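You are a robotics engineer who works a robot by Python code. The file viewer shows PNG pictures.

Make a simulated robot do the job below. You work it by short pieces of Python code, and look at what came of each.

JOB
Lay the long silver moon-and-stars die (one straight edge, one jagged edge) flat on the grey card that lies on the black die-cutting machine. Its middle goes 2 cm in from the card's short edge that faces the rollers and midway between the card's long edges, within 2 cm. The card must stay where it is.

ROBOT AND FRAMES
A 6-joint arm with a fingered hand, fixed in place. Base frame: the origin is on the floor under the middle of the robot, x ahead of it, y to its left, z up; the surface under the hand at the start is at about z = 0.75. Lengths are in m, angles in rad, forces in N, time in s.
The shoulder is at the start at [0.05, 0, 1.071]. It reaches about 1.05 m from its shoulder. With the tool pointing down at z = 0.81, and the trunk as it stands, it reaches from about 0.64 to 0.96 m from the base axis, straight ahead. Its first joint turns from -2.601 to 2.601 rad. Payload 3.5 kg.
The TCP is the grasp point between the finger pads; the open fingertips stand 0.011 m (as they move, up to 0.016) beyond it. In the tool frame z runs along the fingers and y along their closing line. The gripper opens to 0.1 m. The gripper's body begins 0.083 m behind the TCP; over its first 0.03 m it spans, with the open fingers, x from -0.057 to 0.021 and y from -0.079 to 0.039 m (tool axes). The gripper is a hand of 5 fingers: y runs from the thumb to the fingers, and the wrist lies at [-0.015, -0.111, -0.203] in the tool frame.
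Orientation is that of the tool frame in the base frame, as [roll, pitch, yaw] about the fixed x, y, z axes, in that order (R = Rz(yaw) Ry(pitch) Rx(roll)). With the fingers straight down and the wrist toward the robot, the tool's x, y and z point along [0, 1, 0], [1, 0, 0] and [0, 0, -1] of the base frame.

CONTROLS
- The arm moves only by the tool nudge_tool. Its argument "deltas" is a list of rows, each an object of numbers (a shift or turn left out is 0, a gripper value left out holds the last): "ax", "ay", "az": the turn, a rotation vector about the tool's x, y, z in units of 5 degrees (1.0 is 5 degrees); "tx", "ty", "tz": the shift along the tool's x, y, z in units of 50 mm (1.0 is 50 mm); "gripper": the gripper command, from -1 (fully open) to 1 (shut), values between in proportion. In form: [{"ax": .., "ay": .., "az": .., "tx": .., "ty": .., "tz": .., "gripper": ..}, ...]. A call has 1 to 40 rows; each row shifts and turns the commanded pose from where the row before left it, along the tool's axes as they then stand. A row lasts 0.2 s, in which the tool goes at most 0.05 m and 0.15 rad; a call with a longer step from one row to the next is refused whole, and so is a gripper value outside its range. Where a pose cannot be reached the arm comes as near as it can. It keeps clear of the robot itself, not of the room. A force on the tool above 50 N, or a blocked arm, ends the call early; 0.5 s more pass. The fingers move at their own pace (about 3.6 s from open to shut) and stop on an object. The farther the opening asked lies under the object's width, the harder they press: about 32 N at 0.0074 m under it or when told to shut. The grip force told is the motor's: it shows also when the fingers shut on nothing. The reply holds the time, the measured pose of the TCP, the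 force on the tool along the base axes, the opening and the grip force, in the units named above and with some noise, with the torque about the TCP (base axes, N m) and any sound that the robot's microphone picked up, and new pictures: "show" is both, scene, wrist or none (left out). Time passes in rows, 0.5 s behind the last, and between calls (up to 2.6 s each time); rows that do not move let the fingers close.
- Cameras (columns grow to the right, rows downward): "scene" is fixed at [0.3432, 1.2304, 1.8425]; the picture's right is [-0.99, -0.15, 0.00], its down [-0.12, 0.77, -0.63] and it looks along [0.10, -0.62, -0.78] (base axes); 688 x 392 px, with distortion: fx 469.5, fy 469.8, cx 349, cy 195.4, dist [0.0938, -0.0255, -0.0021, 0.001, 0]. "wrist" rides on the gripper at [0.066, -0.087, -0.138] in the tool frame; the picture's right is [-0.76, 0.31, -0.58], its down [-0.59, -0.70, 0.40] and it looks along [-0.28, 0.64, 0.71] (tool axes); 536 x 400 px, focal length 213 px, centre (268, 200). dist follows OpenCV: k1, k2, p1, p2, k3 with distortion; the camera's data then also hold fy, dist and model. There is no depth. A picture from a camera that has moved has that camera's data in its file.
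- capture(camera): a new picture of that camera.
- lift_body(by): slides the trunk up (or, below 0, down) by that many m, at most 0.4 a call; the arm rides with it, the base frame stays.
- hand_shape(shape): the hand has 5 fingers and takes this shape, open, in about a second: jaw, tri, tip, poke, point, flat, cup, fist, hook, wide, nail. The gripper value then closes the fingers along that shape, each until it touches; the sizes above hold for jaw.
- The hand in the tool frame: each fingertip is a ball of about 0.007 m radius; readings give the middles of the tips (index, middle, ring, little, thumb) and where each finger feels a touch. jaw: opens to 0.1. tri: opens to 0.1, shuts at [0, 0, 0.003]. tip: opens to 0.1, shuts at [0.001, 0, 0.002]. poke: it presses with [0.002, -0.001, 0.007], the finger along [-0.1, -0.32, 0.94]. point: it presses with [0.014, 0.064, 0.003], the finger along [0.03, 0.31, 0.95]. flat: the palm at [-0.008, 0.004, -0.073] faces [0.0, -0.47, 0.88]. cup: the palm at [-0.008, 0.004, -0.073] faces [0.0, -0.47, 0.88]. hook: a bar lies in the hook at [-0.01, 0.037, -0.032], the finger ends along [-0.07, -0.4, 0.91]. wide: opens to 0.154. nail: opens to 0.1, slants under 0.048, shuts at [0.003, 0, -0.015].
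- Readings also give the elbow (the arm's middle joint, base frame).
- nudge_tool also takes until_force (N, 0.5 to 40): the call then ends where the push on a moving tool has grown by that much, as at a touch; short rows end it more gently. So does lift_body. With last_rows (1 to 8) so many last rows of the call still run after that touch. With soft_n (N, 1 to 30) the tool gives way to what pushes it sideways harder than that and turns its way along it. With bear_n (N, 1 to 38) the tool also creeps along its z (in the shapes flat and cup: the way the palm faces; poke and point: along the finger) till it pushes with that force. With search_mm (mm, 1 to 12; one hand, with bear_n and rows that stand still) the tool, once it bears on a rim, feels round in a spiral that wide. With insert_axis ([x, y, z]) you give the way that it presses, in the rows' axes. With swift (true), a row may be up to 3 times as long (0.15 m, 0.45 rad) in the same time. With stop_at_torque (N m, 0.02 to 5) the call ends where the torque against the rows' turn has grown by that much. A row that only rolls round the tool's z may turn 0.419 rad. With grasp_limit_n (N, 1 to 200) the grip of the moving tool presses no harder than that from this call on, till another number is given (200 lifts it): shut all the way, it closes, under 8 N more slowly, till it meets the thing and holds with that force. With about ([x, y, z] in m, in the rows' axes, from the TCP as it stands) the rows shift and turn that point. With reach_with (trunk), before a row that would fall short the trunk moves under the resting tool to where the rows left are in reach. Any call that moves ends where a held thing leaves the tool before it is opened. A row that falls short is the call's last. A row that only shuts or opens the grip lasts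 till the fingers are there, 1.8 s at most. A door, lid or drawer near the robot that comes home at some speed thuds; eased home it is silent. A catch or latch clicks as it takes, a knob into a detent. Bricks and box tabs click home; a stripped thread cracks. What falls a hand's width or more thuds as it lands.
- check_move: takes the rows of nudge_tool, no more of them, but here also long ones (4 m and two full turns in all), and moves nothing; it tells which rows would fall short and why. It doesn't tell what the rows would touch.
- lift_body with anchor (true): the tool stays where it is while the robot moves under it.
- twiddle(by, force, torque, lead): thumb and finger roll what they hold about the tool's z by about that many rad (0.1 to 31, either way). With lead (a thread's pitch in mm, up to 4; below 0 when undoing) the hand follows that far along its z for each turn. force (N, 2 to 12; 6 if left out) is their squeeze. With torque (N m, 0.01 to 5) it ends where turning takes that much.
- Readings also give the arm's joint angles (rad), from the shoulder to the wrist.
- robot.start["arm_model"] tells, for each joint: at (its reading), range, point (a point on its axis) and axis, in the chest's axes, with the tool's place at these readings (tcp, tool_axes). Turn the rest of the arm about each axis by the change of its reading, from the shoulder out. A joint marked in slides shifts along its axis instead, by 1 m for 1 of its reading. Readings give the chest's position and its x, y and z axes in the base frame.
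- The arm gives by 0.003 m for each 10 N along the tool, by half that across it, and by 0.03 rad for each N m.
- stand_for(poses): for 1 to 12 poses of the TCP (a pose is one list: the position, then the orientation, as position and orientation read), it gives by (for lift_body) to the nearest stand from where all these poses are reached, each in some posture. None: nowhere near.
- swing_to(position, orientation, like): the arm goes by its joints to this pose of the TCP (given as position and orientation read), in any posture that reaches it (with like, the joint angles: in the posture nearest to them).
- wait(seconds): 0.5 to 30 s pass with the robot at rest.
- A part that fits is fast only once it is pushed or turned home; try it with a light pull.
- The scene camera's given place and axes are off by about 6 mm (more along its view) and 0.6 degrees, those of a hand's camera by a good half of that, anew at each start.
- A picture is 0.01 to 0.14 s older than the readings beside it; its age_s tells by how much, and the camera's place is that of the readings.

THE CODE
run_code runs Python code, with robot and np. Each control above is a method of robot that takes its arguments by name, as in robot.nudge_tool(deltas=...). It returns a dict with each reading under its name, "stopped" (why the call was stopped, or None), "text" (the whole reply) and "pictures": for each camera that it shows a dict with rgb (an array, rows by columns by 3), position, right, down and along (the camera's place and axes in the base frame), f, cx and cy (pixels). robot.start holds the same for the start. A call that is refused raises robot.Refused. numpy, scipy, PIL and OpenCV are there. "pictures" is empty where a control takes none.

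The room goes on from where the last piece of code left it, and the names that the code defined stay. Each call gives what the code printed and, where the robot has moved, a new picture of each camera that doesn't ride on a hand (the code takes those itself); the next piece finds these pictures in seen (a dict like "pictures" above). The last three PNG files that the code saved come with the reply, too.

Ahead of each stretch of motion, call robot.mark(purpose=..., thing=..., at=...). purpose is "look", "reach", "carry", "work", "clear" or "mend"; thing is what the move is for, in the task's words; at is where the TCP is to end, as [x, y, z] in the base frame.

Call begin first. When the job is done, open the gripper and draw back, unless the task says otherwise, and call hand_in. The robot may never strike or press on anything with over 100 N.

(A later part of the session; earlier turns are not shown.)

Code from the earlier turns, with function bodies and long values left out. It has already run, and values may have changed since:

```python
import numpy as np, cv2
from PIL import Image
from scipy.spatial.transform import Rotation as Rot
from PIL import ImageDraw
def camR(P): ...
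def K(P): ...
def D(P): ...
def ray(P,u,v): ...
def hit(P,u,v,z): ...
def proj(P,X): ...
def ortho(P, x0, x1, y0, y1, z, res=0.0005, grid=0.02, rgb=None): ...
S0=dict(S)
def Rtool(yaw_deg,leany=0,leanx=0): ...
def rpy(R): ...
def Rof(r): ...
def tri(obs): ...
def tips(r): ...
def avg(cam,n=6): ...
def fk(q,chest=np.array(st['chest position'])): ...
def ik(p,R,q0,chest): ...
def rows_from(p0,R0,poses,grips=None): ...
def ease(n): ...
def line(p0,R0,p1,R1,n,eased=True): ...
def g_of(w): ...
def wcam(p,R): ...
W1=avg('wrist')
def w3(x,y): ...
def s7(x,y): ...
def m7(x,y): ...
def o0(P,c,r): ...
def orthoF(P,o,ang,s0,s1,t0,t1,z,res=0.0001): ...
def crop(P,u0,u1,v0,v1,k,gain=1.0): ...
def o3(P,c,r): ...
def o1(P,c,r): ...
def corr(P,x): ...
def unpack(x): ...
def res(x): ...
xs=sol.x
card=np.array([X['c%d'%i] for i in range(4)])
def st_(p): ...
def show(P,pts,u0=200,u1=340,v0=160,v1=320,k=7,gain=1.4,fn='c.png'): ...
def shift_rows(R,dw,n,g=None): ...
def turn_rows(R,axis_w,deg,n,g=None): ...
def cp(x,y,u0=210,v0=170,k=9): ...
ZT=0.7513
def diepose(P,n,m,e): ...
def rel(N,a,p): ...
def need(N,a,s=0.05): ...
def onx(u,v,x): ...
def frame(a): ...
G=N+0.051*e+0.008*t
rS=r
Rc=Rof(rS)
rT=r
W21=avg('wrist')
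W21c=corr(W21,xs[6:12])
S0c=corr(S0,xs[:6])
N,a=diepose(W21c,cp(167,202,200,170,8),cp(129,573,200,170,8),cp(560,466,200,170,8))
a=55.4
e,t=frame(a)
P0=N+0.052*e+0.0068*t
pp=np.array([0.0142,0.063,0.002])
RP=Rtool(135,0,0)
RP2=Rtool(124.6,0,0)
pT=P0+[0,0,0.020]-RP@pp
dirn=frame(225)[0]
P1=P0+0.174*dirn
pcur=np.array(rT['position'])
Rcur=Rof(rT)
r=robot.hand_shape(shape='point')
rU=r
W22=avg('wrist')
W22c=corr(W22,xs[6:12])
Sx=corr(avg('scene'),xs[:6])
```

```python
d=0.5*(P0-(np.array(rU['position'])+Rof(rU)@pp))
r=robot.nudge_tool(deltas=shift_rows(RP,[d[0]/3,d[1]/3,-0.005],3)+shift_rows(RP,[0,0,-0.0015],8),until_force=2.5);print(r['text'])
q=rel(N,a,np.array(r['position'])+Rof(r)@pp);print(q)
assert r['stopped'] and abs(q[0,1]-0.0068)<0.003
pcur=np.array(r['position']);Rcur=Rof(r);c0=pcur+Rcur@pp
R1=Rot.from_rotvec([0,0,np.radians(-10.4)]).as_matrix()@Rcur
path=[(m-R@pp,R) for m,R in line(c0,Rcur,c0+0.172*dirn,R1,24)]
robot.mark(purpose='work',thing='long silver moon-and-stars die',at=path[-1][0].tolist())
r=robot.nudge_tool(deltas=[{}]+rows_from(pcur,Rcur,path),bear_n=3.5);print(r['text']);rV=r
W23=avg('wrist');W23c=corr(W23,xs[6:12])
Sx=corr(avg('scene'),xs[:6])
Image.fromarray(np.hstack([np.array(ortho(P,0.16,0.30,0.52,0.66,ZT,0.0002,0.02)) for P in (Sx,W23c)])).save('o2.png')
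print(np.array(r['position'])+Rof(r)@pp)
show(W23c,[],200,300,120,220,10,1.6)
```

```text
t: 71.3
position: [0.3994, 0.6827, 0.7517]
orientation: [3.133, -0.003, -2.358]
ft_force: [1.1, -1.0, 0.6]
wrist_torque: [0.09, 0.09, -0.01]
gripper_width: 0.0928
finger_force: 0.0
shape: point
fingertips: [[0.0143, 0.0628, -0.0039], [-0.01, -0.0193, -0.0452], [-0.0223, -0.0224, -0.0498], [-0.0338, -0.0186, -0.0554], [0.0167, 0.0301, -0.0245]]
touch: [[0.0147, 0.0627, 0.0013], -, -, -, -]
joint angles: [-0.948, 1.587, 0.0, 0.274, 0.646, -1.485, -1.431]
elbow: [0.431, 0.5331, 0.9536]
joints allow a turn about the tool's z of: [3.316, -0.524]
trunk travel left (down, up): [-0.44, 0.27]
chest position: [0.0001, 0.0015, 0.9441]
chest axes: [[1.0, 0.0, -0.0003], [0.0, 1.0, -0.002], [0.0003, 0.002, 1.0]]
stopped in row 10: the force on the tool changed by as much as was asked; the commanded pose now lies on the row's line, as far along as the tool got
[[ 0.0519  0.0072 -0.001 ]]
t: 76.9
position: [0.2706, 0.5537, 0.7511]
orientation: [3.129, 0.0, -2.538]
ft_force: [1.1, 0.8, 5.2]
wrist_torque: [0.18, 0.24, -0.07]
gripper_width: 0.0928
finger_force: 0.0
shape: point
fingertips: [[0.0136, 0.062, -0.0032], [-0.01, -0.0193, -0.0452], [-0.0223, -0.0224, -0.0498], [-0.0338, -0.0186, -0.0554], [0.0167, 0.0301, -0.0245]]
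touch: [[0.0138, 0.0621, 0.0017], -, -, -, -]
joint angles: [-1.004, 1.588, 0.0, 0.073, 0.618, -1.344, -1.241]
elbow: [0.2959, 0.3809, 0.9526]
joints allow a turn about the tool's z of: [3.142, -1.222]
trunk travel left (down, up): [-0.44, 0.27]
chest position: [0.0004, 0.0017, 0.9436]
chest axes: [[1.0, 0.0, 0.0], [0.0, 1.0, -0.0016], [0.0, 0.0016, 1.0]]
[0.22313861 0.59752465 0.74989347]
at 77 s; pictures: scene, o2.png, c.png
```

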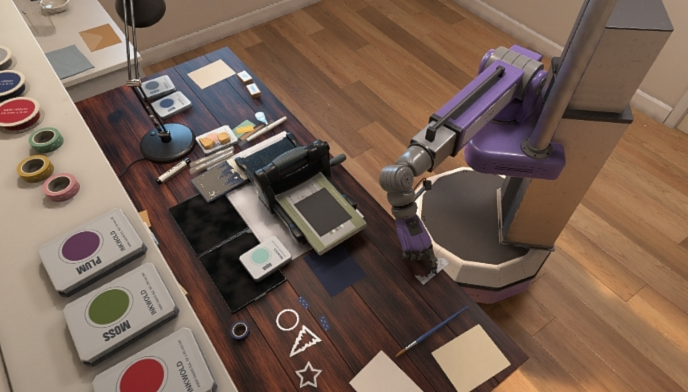

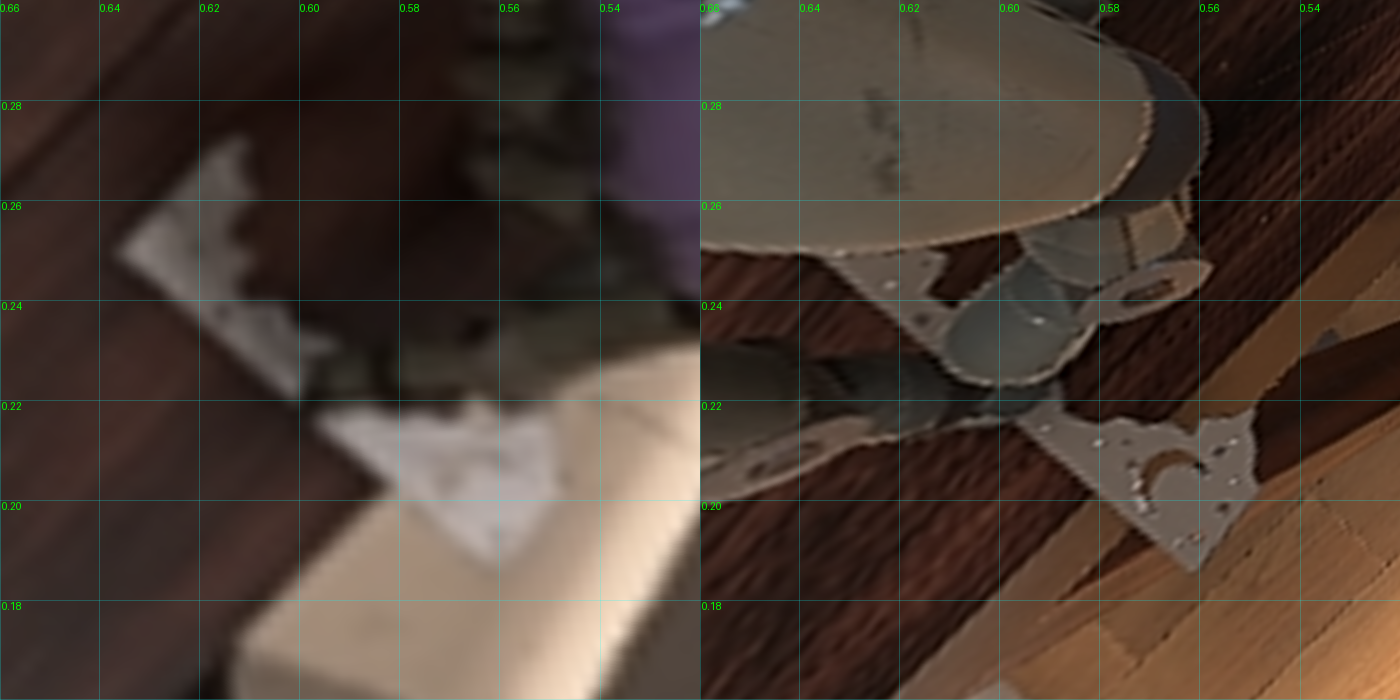

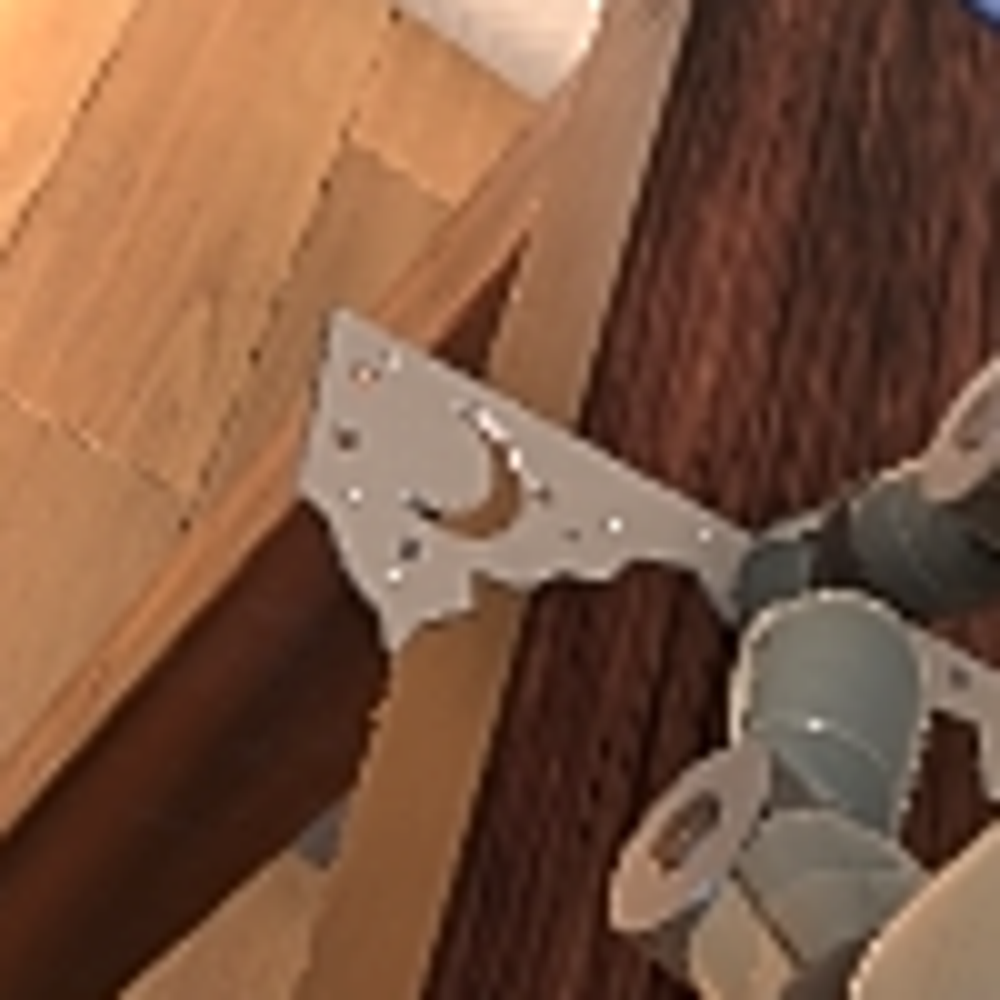

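```python
pcur=np.array(rV['position']);Rcur=Rof(rV);c0=pcur+Rcur@pp
R1=Rot.from_rotvec([0,0,np.radians(-5)]).as_matrix()@Rcur
path=[(m-R@pp,R) for m,R in line(c0,Rcur,c0+0.012*dirn,R1,5)]
robot.mark(purpose='work',thing='long silver moon-and-stars die',at=path[-1][0].tolist())
r=robot.nudge_tool(deltas=rows_from(pcur,Rcur,path),bear_n=3);print(r['text']);rW=r
W24=avg('wrist');W24c=corr(W24,xs[6:12])
Sx=corr(avg('scene'),xs[:6])
Image.fromarray(np.hstack([np.array(ortho(P,0.15,0.29,0.51,0.65,ZT,0.0002,0.02)) for P in (Sx,W24c)])).save('o2.png')
print(np.array(r['position'])+Rof(r)@pp)
show(W24c,[],200,300,120,220,10,1.6)
```

```text
t: 78.4
position: [0.258, 0.5401, 0.7523]
orientation: [3.135, 0.001, -2.624]
ft_force: [1.4, 0.4, 4.7]
wrist_torque: [0.2, 0.2, -0.03]
gripper_width: 0.0928
finger_force: 0.0
shape: point
fingertips: [[0.0144, 0.0613, -0.0031], [-0.01, -0.0193, -0.0452], [-0.0223, -0.0224, -0.0498], [-0.0338, -0.0186, -0.0554], [0.0167, 0.0301, -0.0245]]
touch: [[0.014, 0.0604, 0.0006], -, -, -, -]
joint angles: [-1.018, 1.59, 0.0, 0.047, 0.59, -1.288, -1.15]
elbow: [0.2754, 0.3614, 0.9548]
joints allow a turn about the tool's z of: [0.524, -1.222]
trunk travel left (down, up): [-0.44, 0.27]
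chest position: [0.0004, 0.0017, 0.9435]
chest axes: [[1.0, 0.0, 0.0], [0.0, 1.0, -0.0016], [0.0, 0.0016, 1.0]]
[0.21448381 0.58783285 0.75070118]
at 78 s; pictures: scene, o2.png, c.png
```

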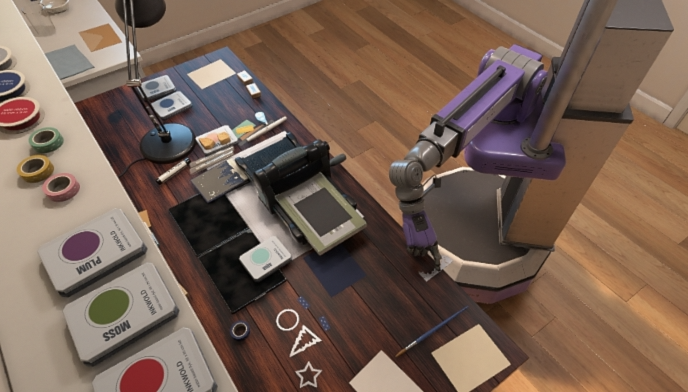

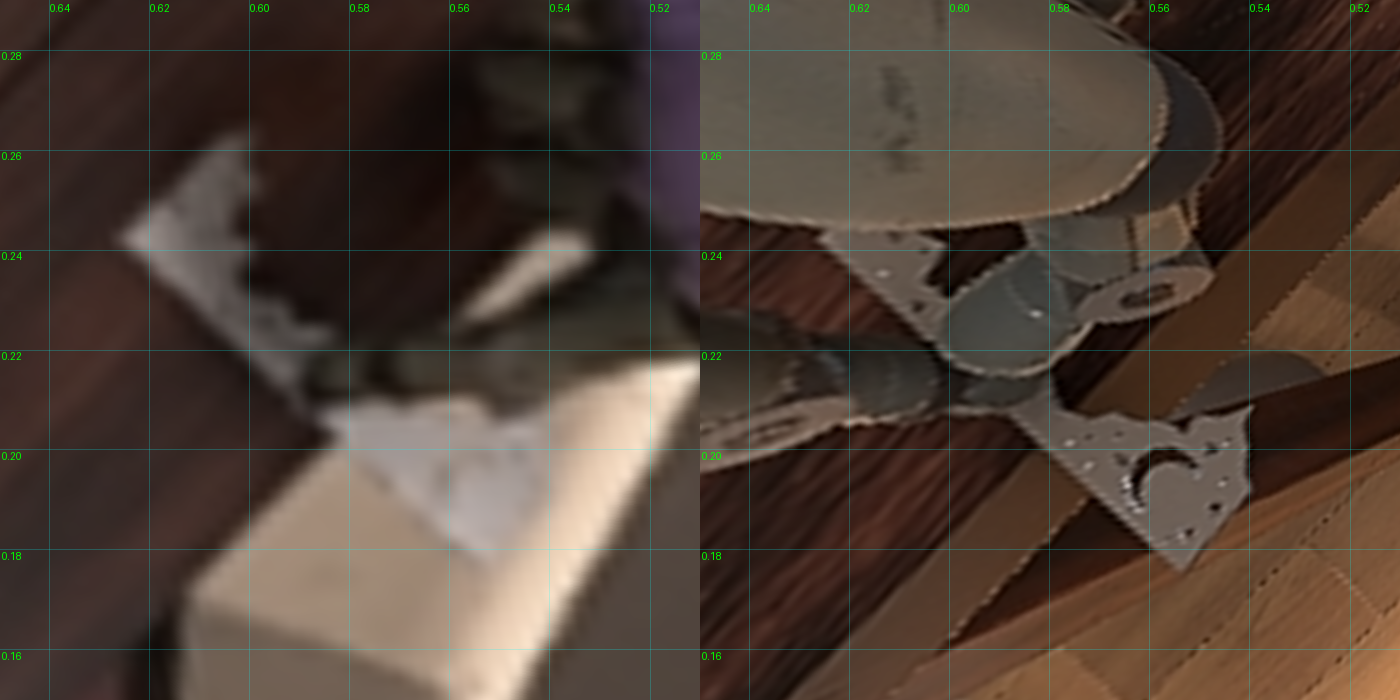

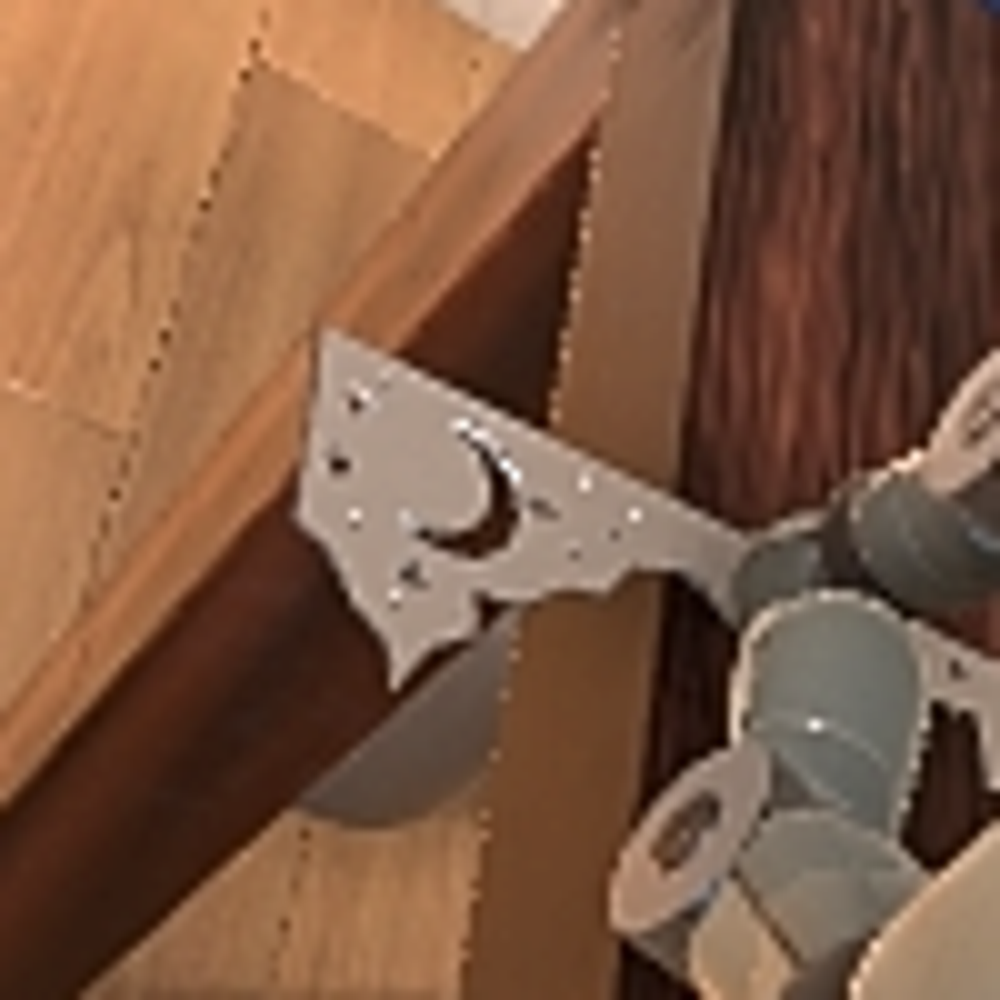

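```python
N,a=diepose(W24c,cp(324,328,200,120,10),cp(393,692,200,120,10),cp(735,532,200,120,10))
Rcur=Rof(rW)
robot.mark(purpose='reach',thing='long silver moon-and-stars die',at=[0.202,0.567,0.753])
r=robot.nudge_tool(deltas=shift_rows(Rcur,[0,0,0.001],4));print(r['text']);rX=r
W25=avg('wrist');W25c=corr(W25,xs[6:12])
Sx=corr(avg('scene'),xs[:6])
Image.fromarray(np.hstack([np.array(ortho(P,0.15,0.29,0.51,0.65,ZT,0.0002,0.02)) for P in (Sx,W25c)])).save('o2.png')
```

```text
N [0.1758 0.5536 0.7513] NM 0.0363 -23.1 edge 47.8
t: 79.6
position: [0.2582, 0.5405, 0.755]
orientation: [3.141, 0.003, -2.625]
ft_force: [-0.4, 0.1, 0.2]
wrist_torque: [0.02, 0.02, -0.01]
gripper_width: 0.0001
finger_force: 0.0
shape: point
fingertips: [[0.0141, 0.0624, -0.0027], [-0.01, -0.0193, -0.0452], [-0.0223, -0.0224, -0.0498], [-0.0338, -0.0186, -0.0554], [0.0167, 0.0301, -0.0245]]
joint angles: [-1.021, 1.597, 0.0, 0.047, 0.579, -1.293, -1.141]
elbow: [0.2712, 0.364, 0.9565]
joints allow a turn about the tool's z of: [0.524, -1.222]
trunk travel left (down, up): [-0.44, 0.27]
chest position: [0.0004, 0.0019, 0.9435]
chest axes: [[1.0, 0.0, 0.0], [0.0, 1.0, -0.0018], [0.0, 0.0018, 1.0]]
at 80 s; pictures: scene, o2.png
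```

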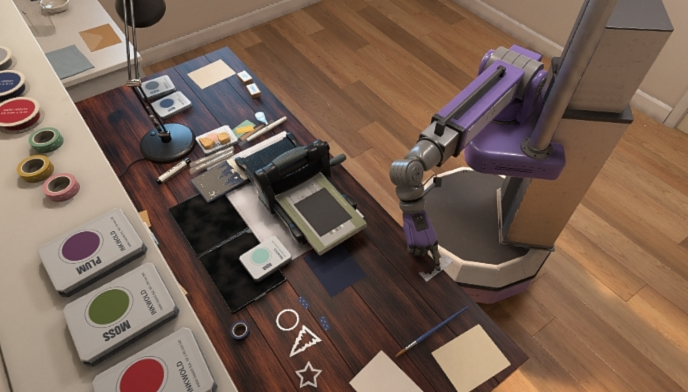

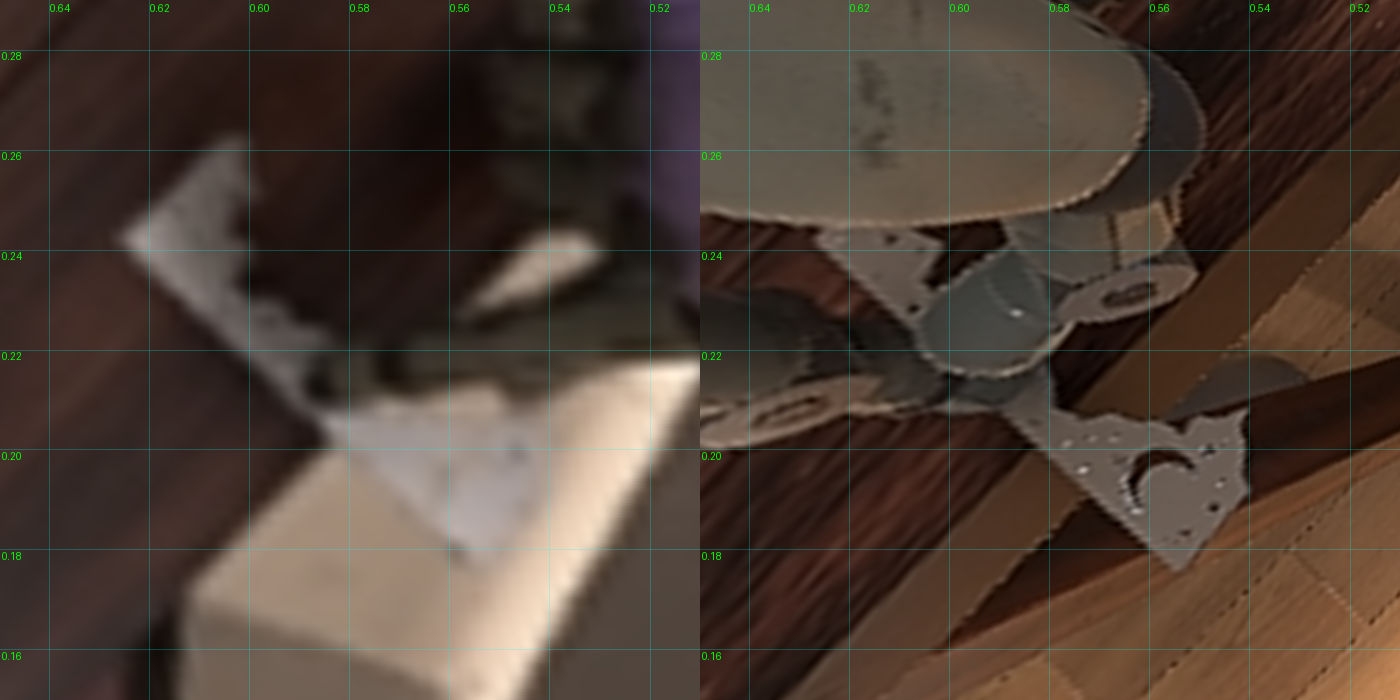

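```python
N=np.array([0.1757,0.5538,ZT]);a=47.8;e,t=frame(a)
G=N+0.026*e+0.0095*t
RT=Rtool(137.8);midt=np.array([0.001,0,0.0025])
pG=G-RT@midt
pcur=np.array(rX['position']);Rcur=Rof(rX)
p1=pcur+[0,0,0.008];p2=pG+[0,0,0.028]
rows=rows_from(pcur,Rcur,[(p1,Rcur)]+line(p1,Rcur,p2,RT,5))
c=robot.check_move(deltas=rows+shift_rows(RT,[0,0,-0.028],1));print(c['text']);assert 'every row' in c['text']
r=robot.nudge_tool(deltas=rows)
r=robot.hand_shape(shape='tip')
r=robot.nudge_tool(deltas=shift_rows(RT,[0,0,-0.0012],9,g_of(0.042)));print(r['text']);rY=r
print(rel(N,a,tips(r)[[0,4]]))
W26=avg('wrist');W26c=corr(W26,xs[6:12])
T=tips(r)[[0,4]];Tg=T.copy();Tg[:,2]=ZT
show(W26c,[N,G,*T,*Tg],190,320,180,310,8,1.7)
```

```text
every row is in reach
fingertips at the last pose, as now bent (base frame): [[0.146, 0.599, 0.756], [0.222, 0.562, 0.798], [0.233, 0.57, 0.803], [0.238, 0.58, 0.808], [0.167, 0.575, 0.778]]
t: 84.5
position: [0.2001, 0.5684, 0.7711]
orientation: [3.138, -0.007, -2.306]
ft_force: [-1.1, -0.4, -0.4]
wrist_torque: [0.02, -0.01, 0.03]
gripper_width: 0.0392
finger_force: 0.0
shape: tip
fingertips: [[0.0005, 0.0274, 0.0038], [-0.0085, -0.0119, -0.0323], [-0.0227, -0.0174, -0.0408], [-0.0342, -0.0168, -0.0495], [0.0002, -0.0282, 0.0032]]
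joint angles: [-1.119, 1.625, 0.0, 0.08, 0.625, -1.449, -1.307]
elbow: [0.2505, 0.41, 0.9681]
joints allow a turn about the tool's z of: [0.873, -0.175]
trunk travel left (down, up): [-0.44, 0.27]
chest position: [0.0003, 0.002, 0.9435]
chest axes: [[1.0, 0.0, 0.0001], [0.0, 1.0, -0.0019], [-0.0001, 0.0019, 1.0]]
[[ 0.0266 -0.0191  0.0161]
 [ 0.027   0.0365  0.0165]]
at 85 s; pictures: scene, c.png
```

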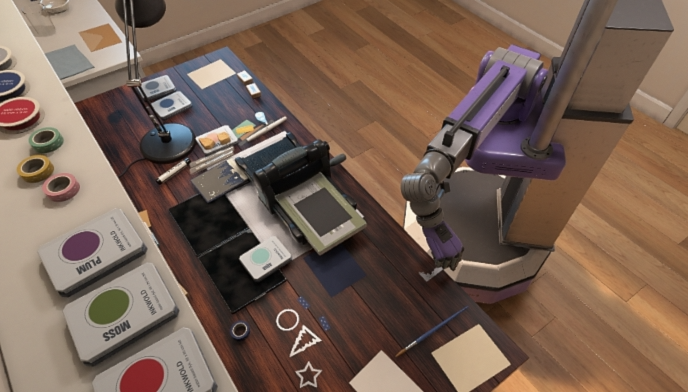

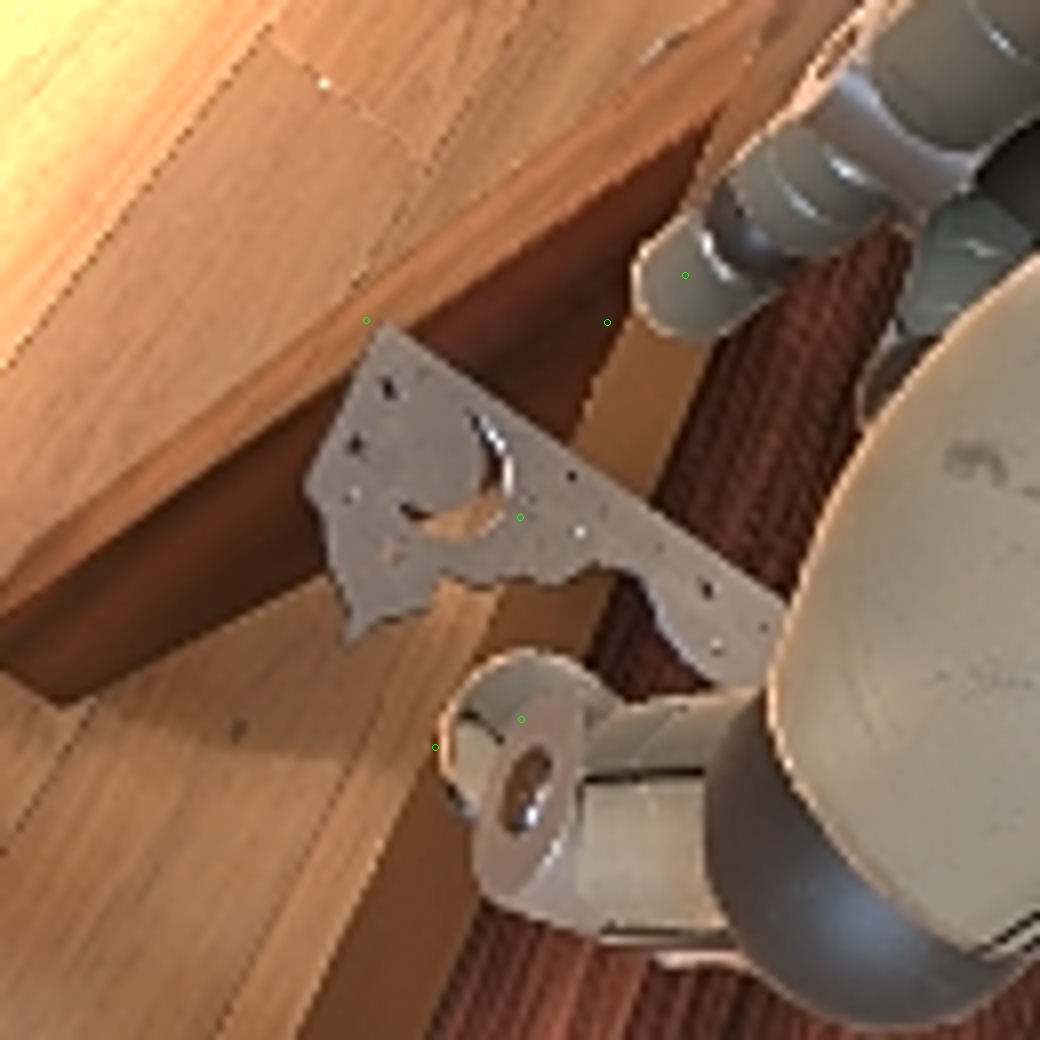

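```python
c8=lambda x,y:cp(x,y,190,180,8)
N2,a2=diepose(W26c,c8(383,319),c8(348,647),c8(780,598));print(rel(N2,a2,tips(rY)[[0,4]]),rel(N2,a2,[hit(W26c,*c8(715,345),ZT),hit(W26c,*c8(590,660),ZT),hit(W26c,*c8(430,1030),ZT)]))
r=robot.nudge_tool(deltas=shift_rows(RT,np.array([0,0,-0.0033])+0.0002*t,5,g_of(0.038)),until_force=3);print(r['text']);rZ=r
W27=avg('wrist');W27c=corr(W27,xs[6:12])
T=tips(r)[[0,4]];print(rel(N2,a2,T))
show(W27c,[N2,*T],190,320,180,310,8,1.7)
```

```text
N [0.1757 0.5559 0.7513] NM 0.0361 -21.9 edge 47.6
[[ 0.025  -0.0179  0.0161]
 [ 0.0256  0.0377  0.0165]] [[ 0.0398 -0.0251  0.    ]
 [ 0.0385  0.0204  0.    ]
 [ 0.0362  0.0608  0.    ]]
t: 85.9
position: [0.2006, 0.5661, 0.7544]
orientation: [3.138, -0.007, -2.305]
ft_force: [0.2, -0.2, 0.0]
wrist_torque: [0.0, -0.02, -0.01]
gripper_width: 0.0364
finger_force: 0.0
shape: tip
fingertips: [[0.0003, 0.0265, 0.0035], [-0.0085, -0.0119, -0.0323], [-0.0227, -0.0174, -0.0408], [-0.0348, -0.016, -0.0478], [0.0001, -0.0273, 0.0029]]
joint angles: [-1.117, 1.595, 0.0, 0.079, 0.628, -1.426, -1.326]
elbow: [0.2489, 0.4127, 0.9527]
joints allow a turn about the tool's z of: [0.873, -1.047]
trunk travel left (down, up): [-0.44, 0.27]
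chest position: [0.0003, 0.002, 0.9435]
chest axes: [[1.0, 0.0, 0.0001], [0.0, 1.0, -0.002], [-0.0001, 0.002, 1.0]]
[[ 0.0238 -0.0151 -0.0003]
 [ 0.0244  0.0387  0.0001]]
at 86 s; pictures: scene, c.png
```

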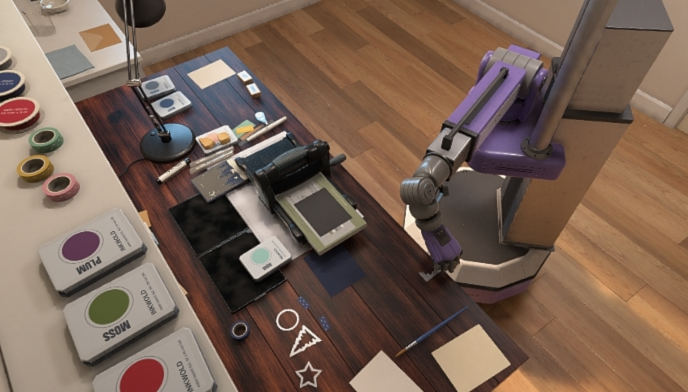

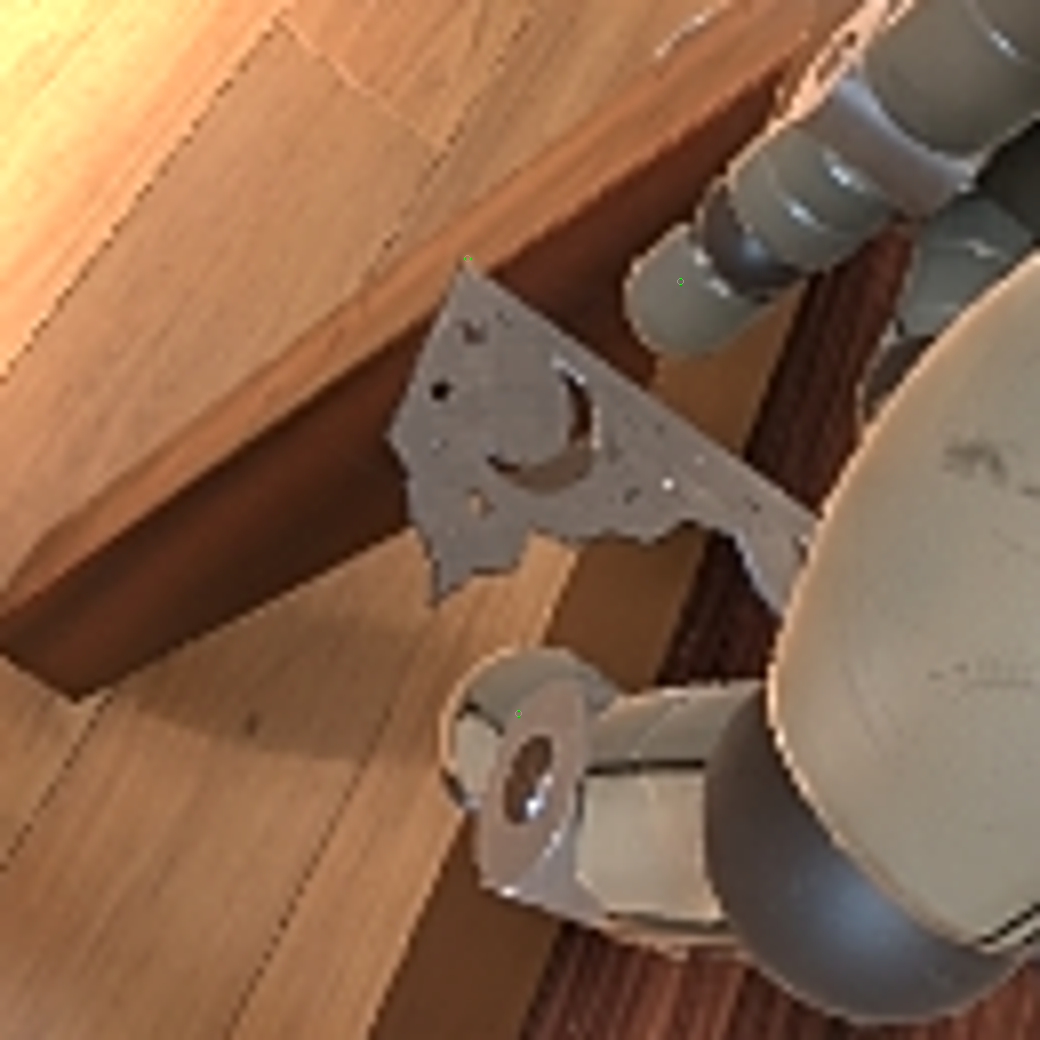

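```python
print(rel(N2,a2,[hit(W27c,*c8(678,300),ZT),hit(W27c,*c8(522,722),ZT)]))
r=robot.nudge_tool(deltas=shift_rows(RT,(-0.0022*t+0.0013*e)/2,2,g_of(0.030))+[{'gripper':1.0}]*2,grasp_limit_n=7.5);print(r['text']);rG=r
W28=avg('wrist');W28c=corr(W28,xs[6:12])
T=tips(r)[[0,4]];print(rel(N2,a2,T))
show(W28c,[N2,*T],190,320,180,310,8,1.7)
Sx=corr(avg('scene'),xs[:6])
Image.fromarray(np.hstack([np.array(ortho(P,0.15,0.29,0.51,0.65,ZT,0.0002,0.02)) for P in (Sx,W28c)])).save('o2.png')
```

```text
[[ 0.0242 -0.0125  0.    ]
 [ 0.0251  0.0393  0.    ]]
t: 88.3
position: [0.2005, 0.5687, 0.7525]
orientation: [3.138, -0.007, -2.306]
ft_force: [0.2, 0.0, 0.1]
mean force: [-0.3, -0.05, -0.05]
wrist_torque: [0.0, -0.04, 0.02]
gripper_width: 0.0112
finger_force: 3.5
shape: tip
fingertips: [[0.0016, 0.0113, 0.0033], [-0.0089, -0.0146, -0.0396], [-0.0234, -0.0186, -0.0493], [-0.0318, -0.0176, -0.0556], [-0.0001, -0.0102, 0.0012]]
touch: [[0.0016, 0.0064, 0.0026], -, -, -, [0.0011, -0.0048, 0.0016]]
joint angles: [-1.119, 1.593, 0.0, 0.08, 0.628, -1.422, -1.326]
elbow: [0.2506, 0.413, 0.9561]
joints allow a turn about the tool's z of: [0.873, -1.047]
trunk travel left (down, up): [-0.44, 0.27]
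chest position: [0.0003, 0.002, 0.9435]
chest axes: [[1.0, 0.0, 0.0001], [0.0, 1.0, -0.0019], [-0.0001, 0.0019, 1.0]]
[[ 0.0245 -0.0017 -0.002 ]
 [ 0.0263  0.0198 -0.    ]]
at 88 s; pictures: scene, c.png, o2.png
```

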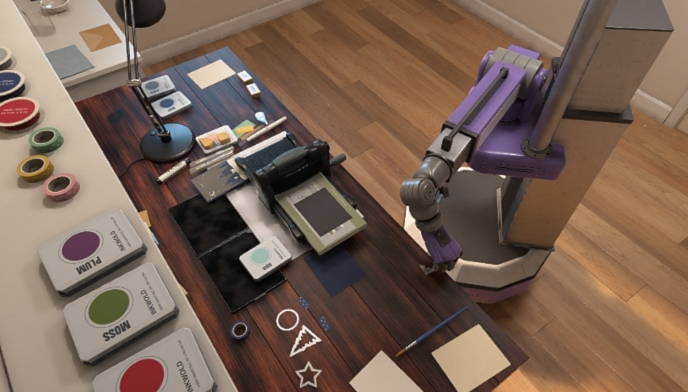

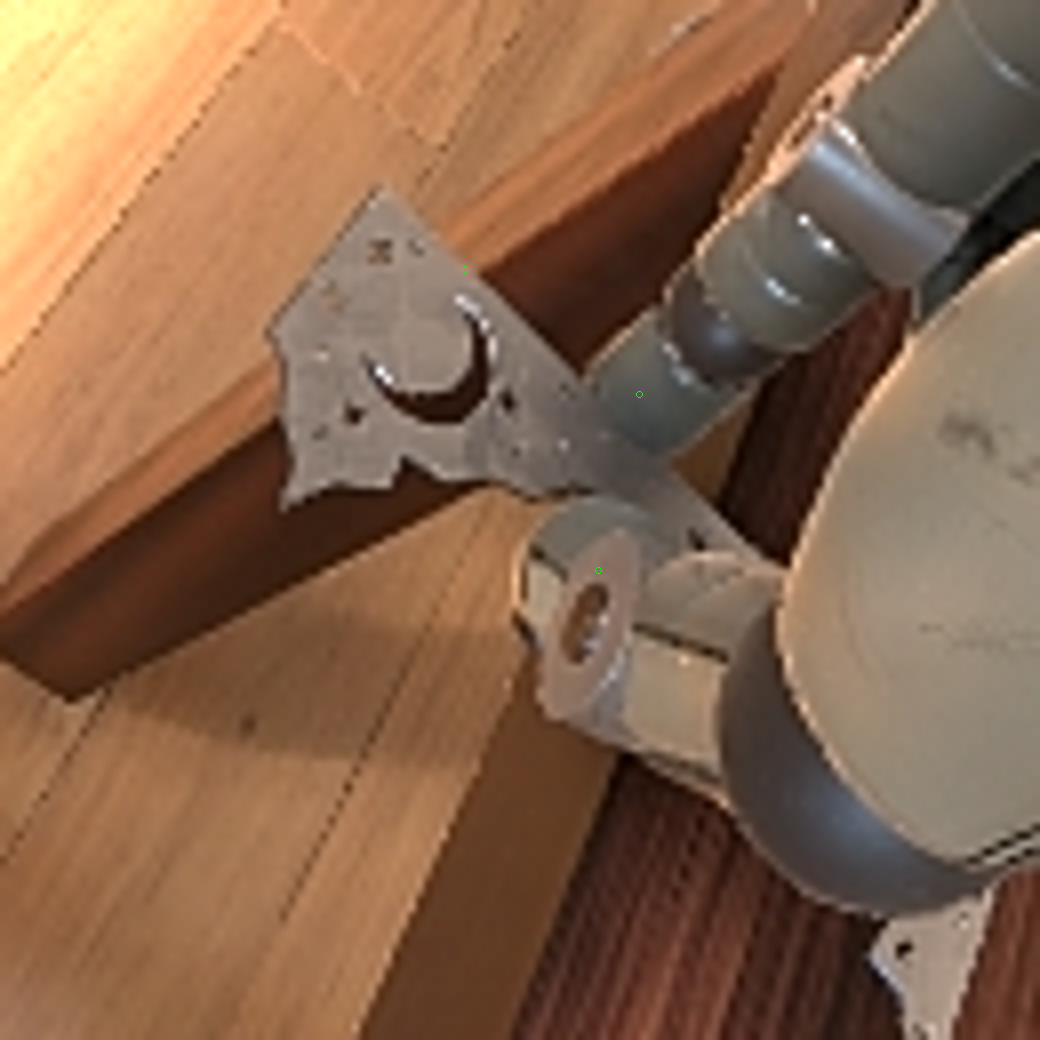

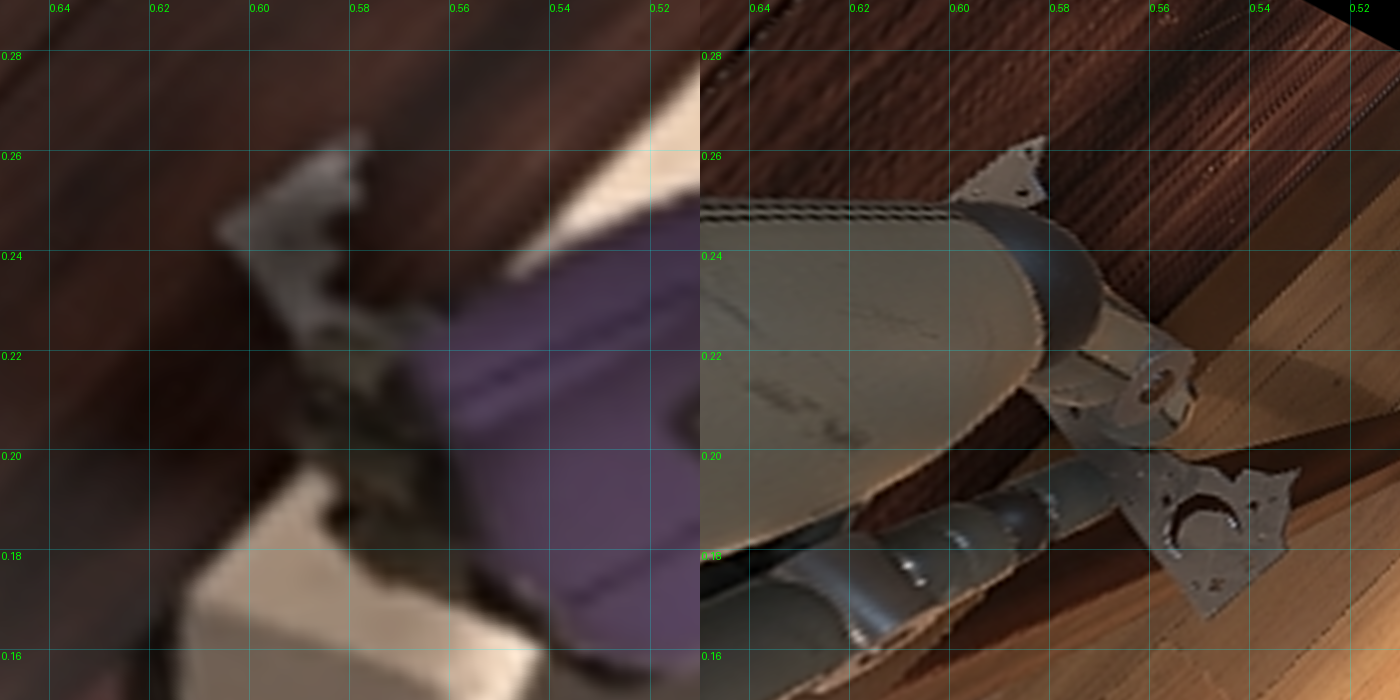

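```python
r=robot.wait(seconds=0.5);print(r['text']);rG2=r
W29=avg('wrist',4);W29c=corr(W29,xs[6:12])
Image.fromarray(np.hstack([crop(P,205,320,190,320,6,1.7) for P in (W28,W29)])).save('c.png')
```

```text
t: 88.8
position: [0.2005, 0.5687, 0.7525]
orientation: [3.138, -0.007, -2.306]
ft_force: [-0.1, -0.8, 0.6]
mean force: [0.27, 0.01, -0.02]
wrist_torque: [0.02, 0.0, -0.02]
gripper_width: 0.0062
finger_force: 5.1
shape: tip
fingertips: [[0.0019, 0.0101, 0.0028], [-0.0086, -0.0152, -0.0443], [-0.0232, -0.0187, -0.0519], [-0.032, -0.017, -0.0587], [-0.0005, -0.0094, 0.0029]]
touch: [[0.0024, 0.0053, 0.0029], -, -, -, [0.0012, -0.0054, 0.0033]]
joint angles: [-1.119, 1.593, 0.0, 0.08, 0.628, -1.422, -1.326]
elbow: [0.2506, 0.413, 0.9561]
trunk travel left (down, up): [-0.44, 0.27]
chest position: [0.0003, 0.002, 0.9435]
chest axes: [[1.0, 0.0, 0.0001], [0.0, 1.0, -0.0019], [-0.0001, 0.0019, 1.0]]
at 89 s; pictures: scene, c.png
```

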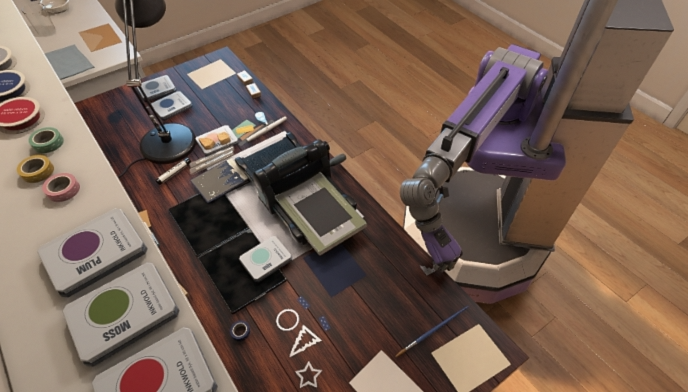

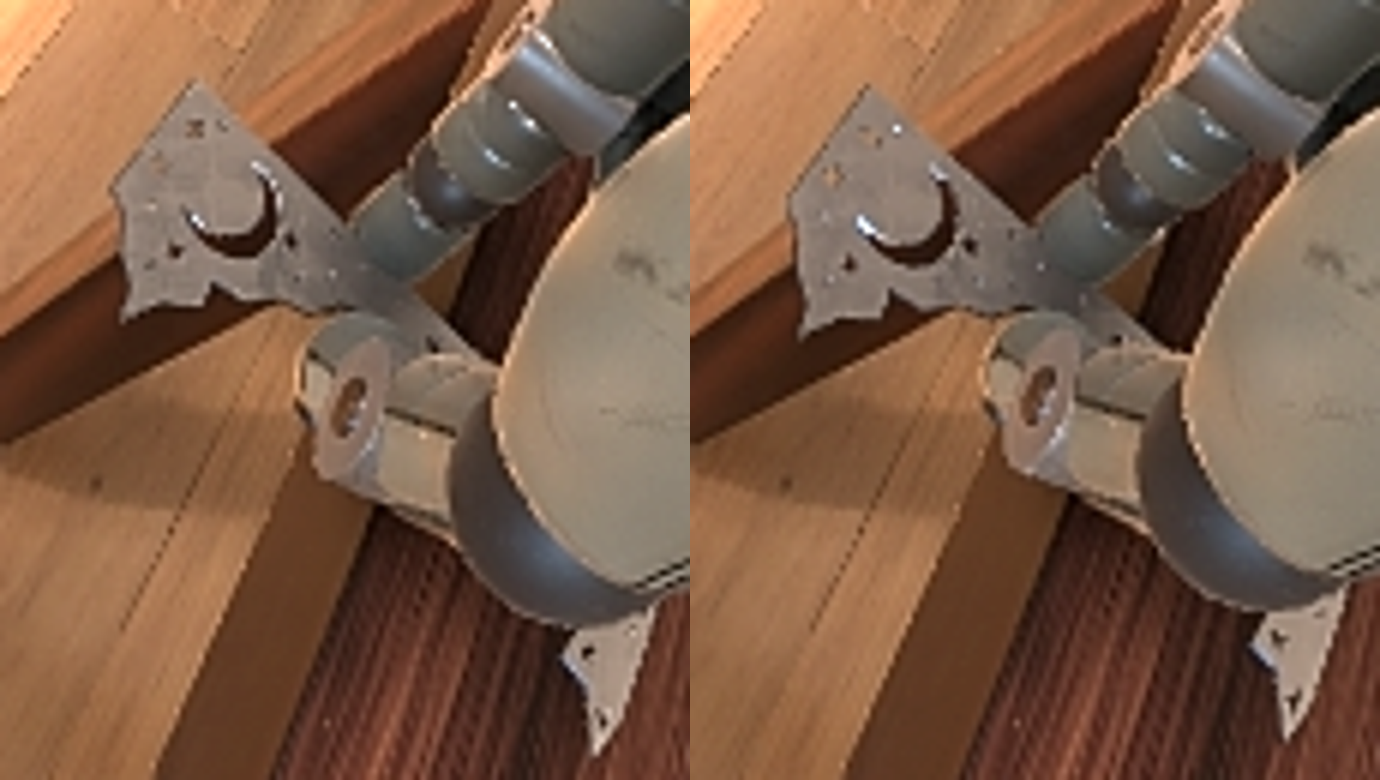

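```python
W1c=corr(W1,xs[6:12])
cm=(card[0]+card[1])/2; u=((card[0]+card[1])-(card[2]+card[3]));u/=np.linalg.norm(u); v=np.array([-u[1],u[0],0])
print(cm,u,v,np.degrees(np.arctan2(v[1],v[0])))
def draw(P,u0,u1,v0,v1,k,gain):
    rgb=(255*(P['rgb']/255.)**0.55).astype(np.uint8)
    I=Image.fromarray(crop(dict(rgb=rgb),u0,u1,v0,v1,k,1));d=ImageDraw.Draw(I)
    for (du,z),col in (((0.05,0.811),'red'),((0.06,0.86),'yellow'),((0.10,0.90),'lime'),((0.10,0.93),'cyan')):
        pts=[np.r_[(cm+du*u+s*v)[:2],z] for s in np.linspace(-.1,.1,11)]
        for x,y in proj(P,np.array(pts)):
            x=(x-u0+.5)*k;y=(y-v0+.5)*k;d.ellipse([x-2,y-2,x+2,y+2],fill=col)
    return I
draw(S0c,230,370,120,260,7,2).save('a.png');draw(W1c,90,320,250,400,5,2).save('b.png')
```

```text
[0.58404201 0.44244416 0.81132559] [ 0.71111595 -0.70307475  0.        ] [0.70307475 0.71111595 0.        ] 45.325784706497494
at 89 s; pictures: a.png, b.png
```

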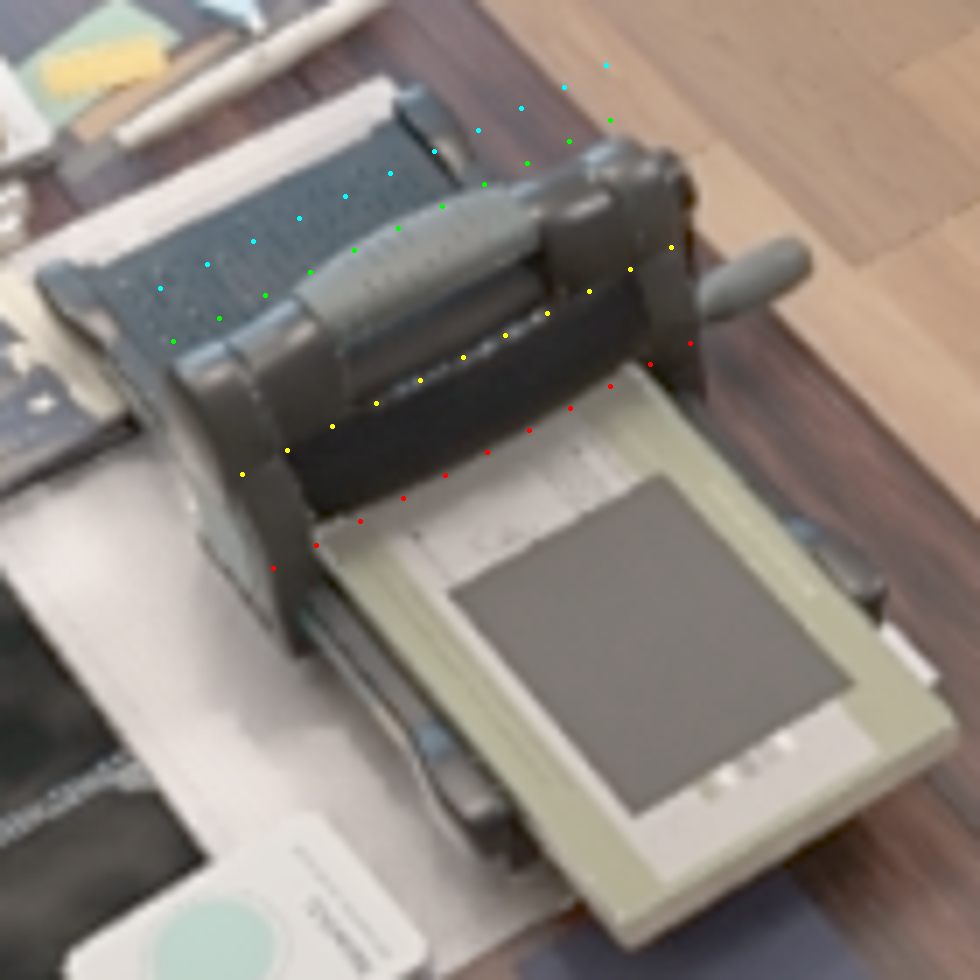

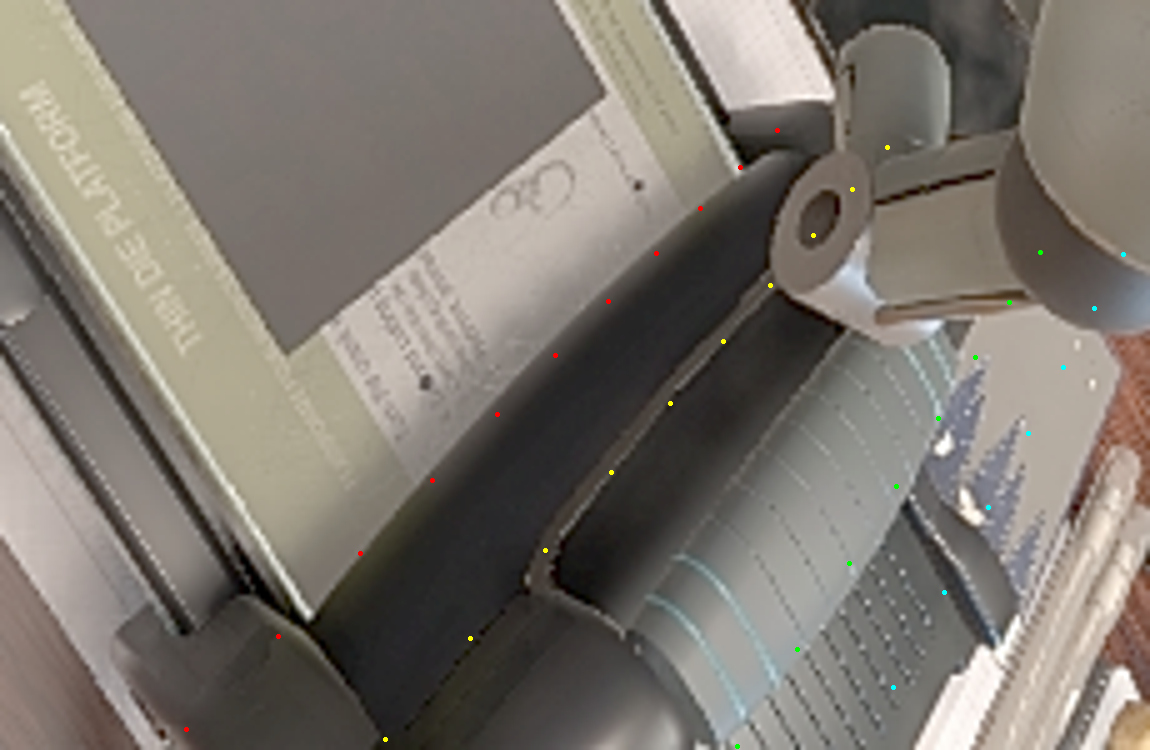

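```python
def uvz(p): q=np.atleast_2d(p)-cm; return np.c_[q@u,q@v,np.atleast_2d(p)[:,2]].round(4)
a7=lambda x,y:cp(x,y,230,120,7)
print(uvz([hit(S0c,*a7(870,590),0.795),hit(S0c,*a7(410,88),0.795),hit(S0c,*a7(50,265),0.795),hit(S0c,*a7(495,830),0.795),hit(S0c,*a7(300,655),0.752),hit(S0c,*a7(203,545),0.752)]))
pcur=np.array(rG2['position']);Rcur=Rof(rG2)
RPl=Rtool(146,0,5)
pPl=cm-0.032*u-0.011*v;pPl[2]=0.822
pM=np.array([0.30,0.585,0.81]);RM=Rtool(140,0,1)
from scipy.interpolate import CubicSpline
pts=np.array([pcur,pcur+[0,0,0.005],pcur+[0.001,0.001,0.012],pcur+[0.008,0.007,0.019],pcur+[0.022,0.016,0.026],pcur+[0.042,0.022,0.034],pcur+[0.065,0.023,0.043],pcur+[0.086,0.020,0.052],pM])
Rs=[R for _,R in line(pcur,Rcur,pM,RM,6)]
path=[(pts[1],Rcur),(pts[2],Rcur)]+list(zip(pts[3:],Rs))
rows=rows_from(pcur,Rcur,path)
c=robot.check_move(deltas=rows+rows_from(pM,RM,line(pM,RM,pPl+[0,0,0.03],RPl,8)+[(pPl,RPl)]));print(c['text'])
assert 'every row' in c['text']
robot.mark(purpose='carry',thing='long silver moon-and-stars die',at=pPl.tolist())
r=robot.nudge_tool(deltas=rows);print(r['text']);rH2=r
W30=avg('wrist',4);W30c=corr(W30,xs[6:12])
Image.fromarray(np.hstack([crop(P,205,320,190,320,6,1.7) for P in (W29,W30)])).save('c.png')
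```

```text
[[-0.0885 -0.0903  0.795 ]
 [ 0.2629 -0.0935  0.795 ]
 [ 0.2618  0.0882  0.795 ]
 [-0.0956  0.0914  0.795 ]
 [ 0.0493  0.097   0.752 ]
 [ 0.1227  0.1004  0.752 ]]
would fall short: row 6, 7, 8, 9, 10, 11, 12, 13, 14, 15, 16 (row 6: the arm would meet the robot's body; short by 0.008 m and 0.0 rad; the last pose is in reach with the trunk moved by 0.05 m; with reach_with the robot looks for a place from which the rows are in reach)
fingertips at the last pose, as now bent (base frame): [[0.545, 0.461, 0.821], [0.568, 0.458, 0.87], [0.578, 0.468, 0.878], [0.581, 0.477, 0.885], [0.562, 0.451, 0.823]]
Traceback (most recent call last):
  File "code51", line 15, in <module>
    assert 'every row' in c['text']
           ^^^^^^^^^^^^^^^^^^^^^^^^
AssertionError
at 89 s; pictures: scene
```

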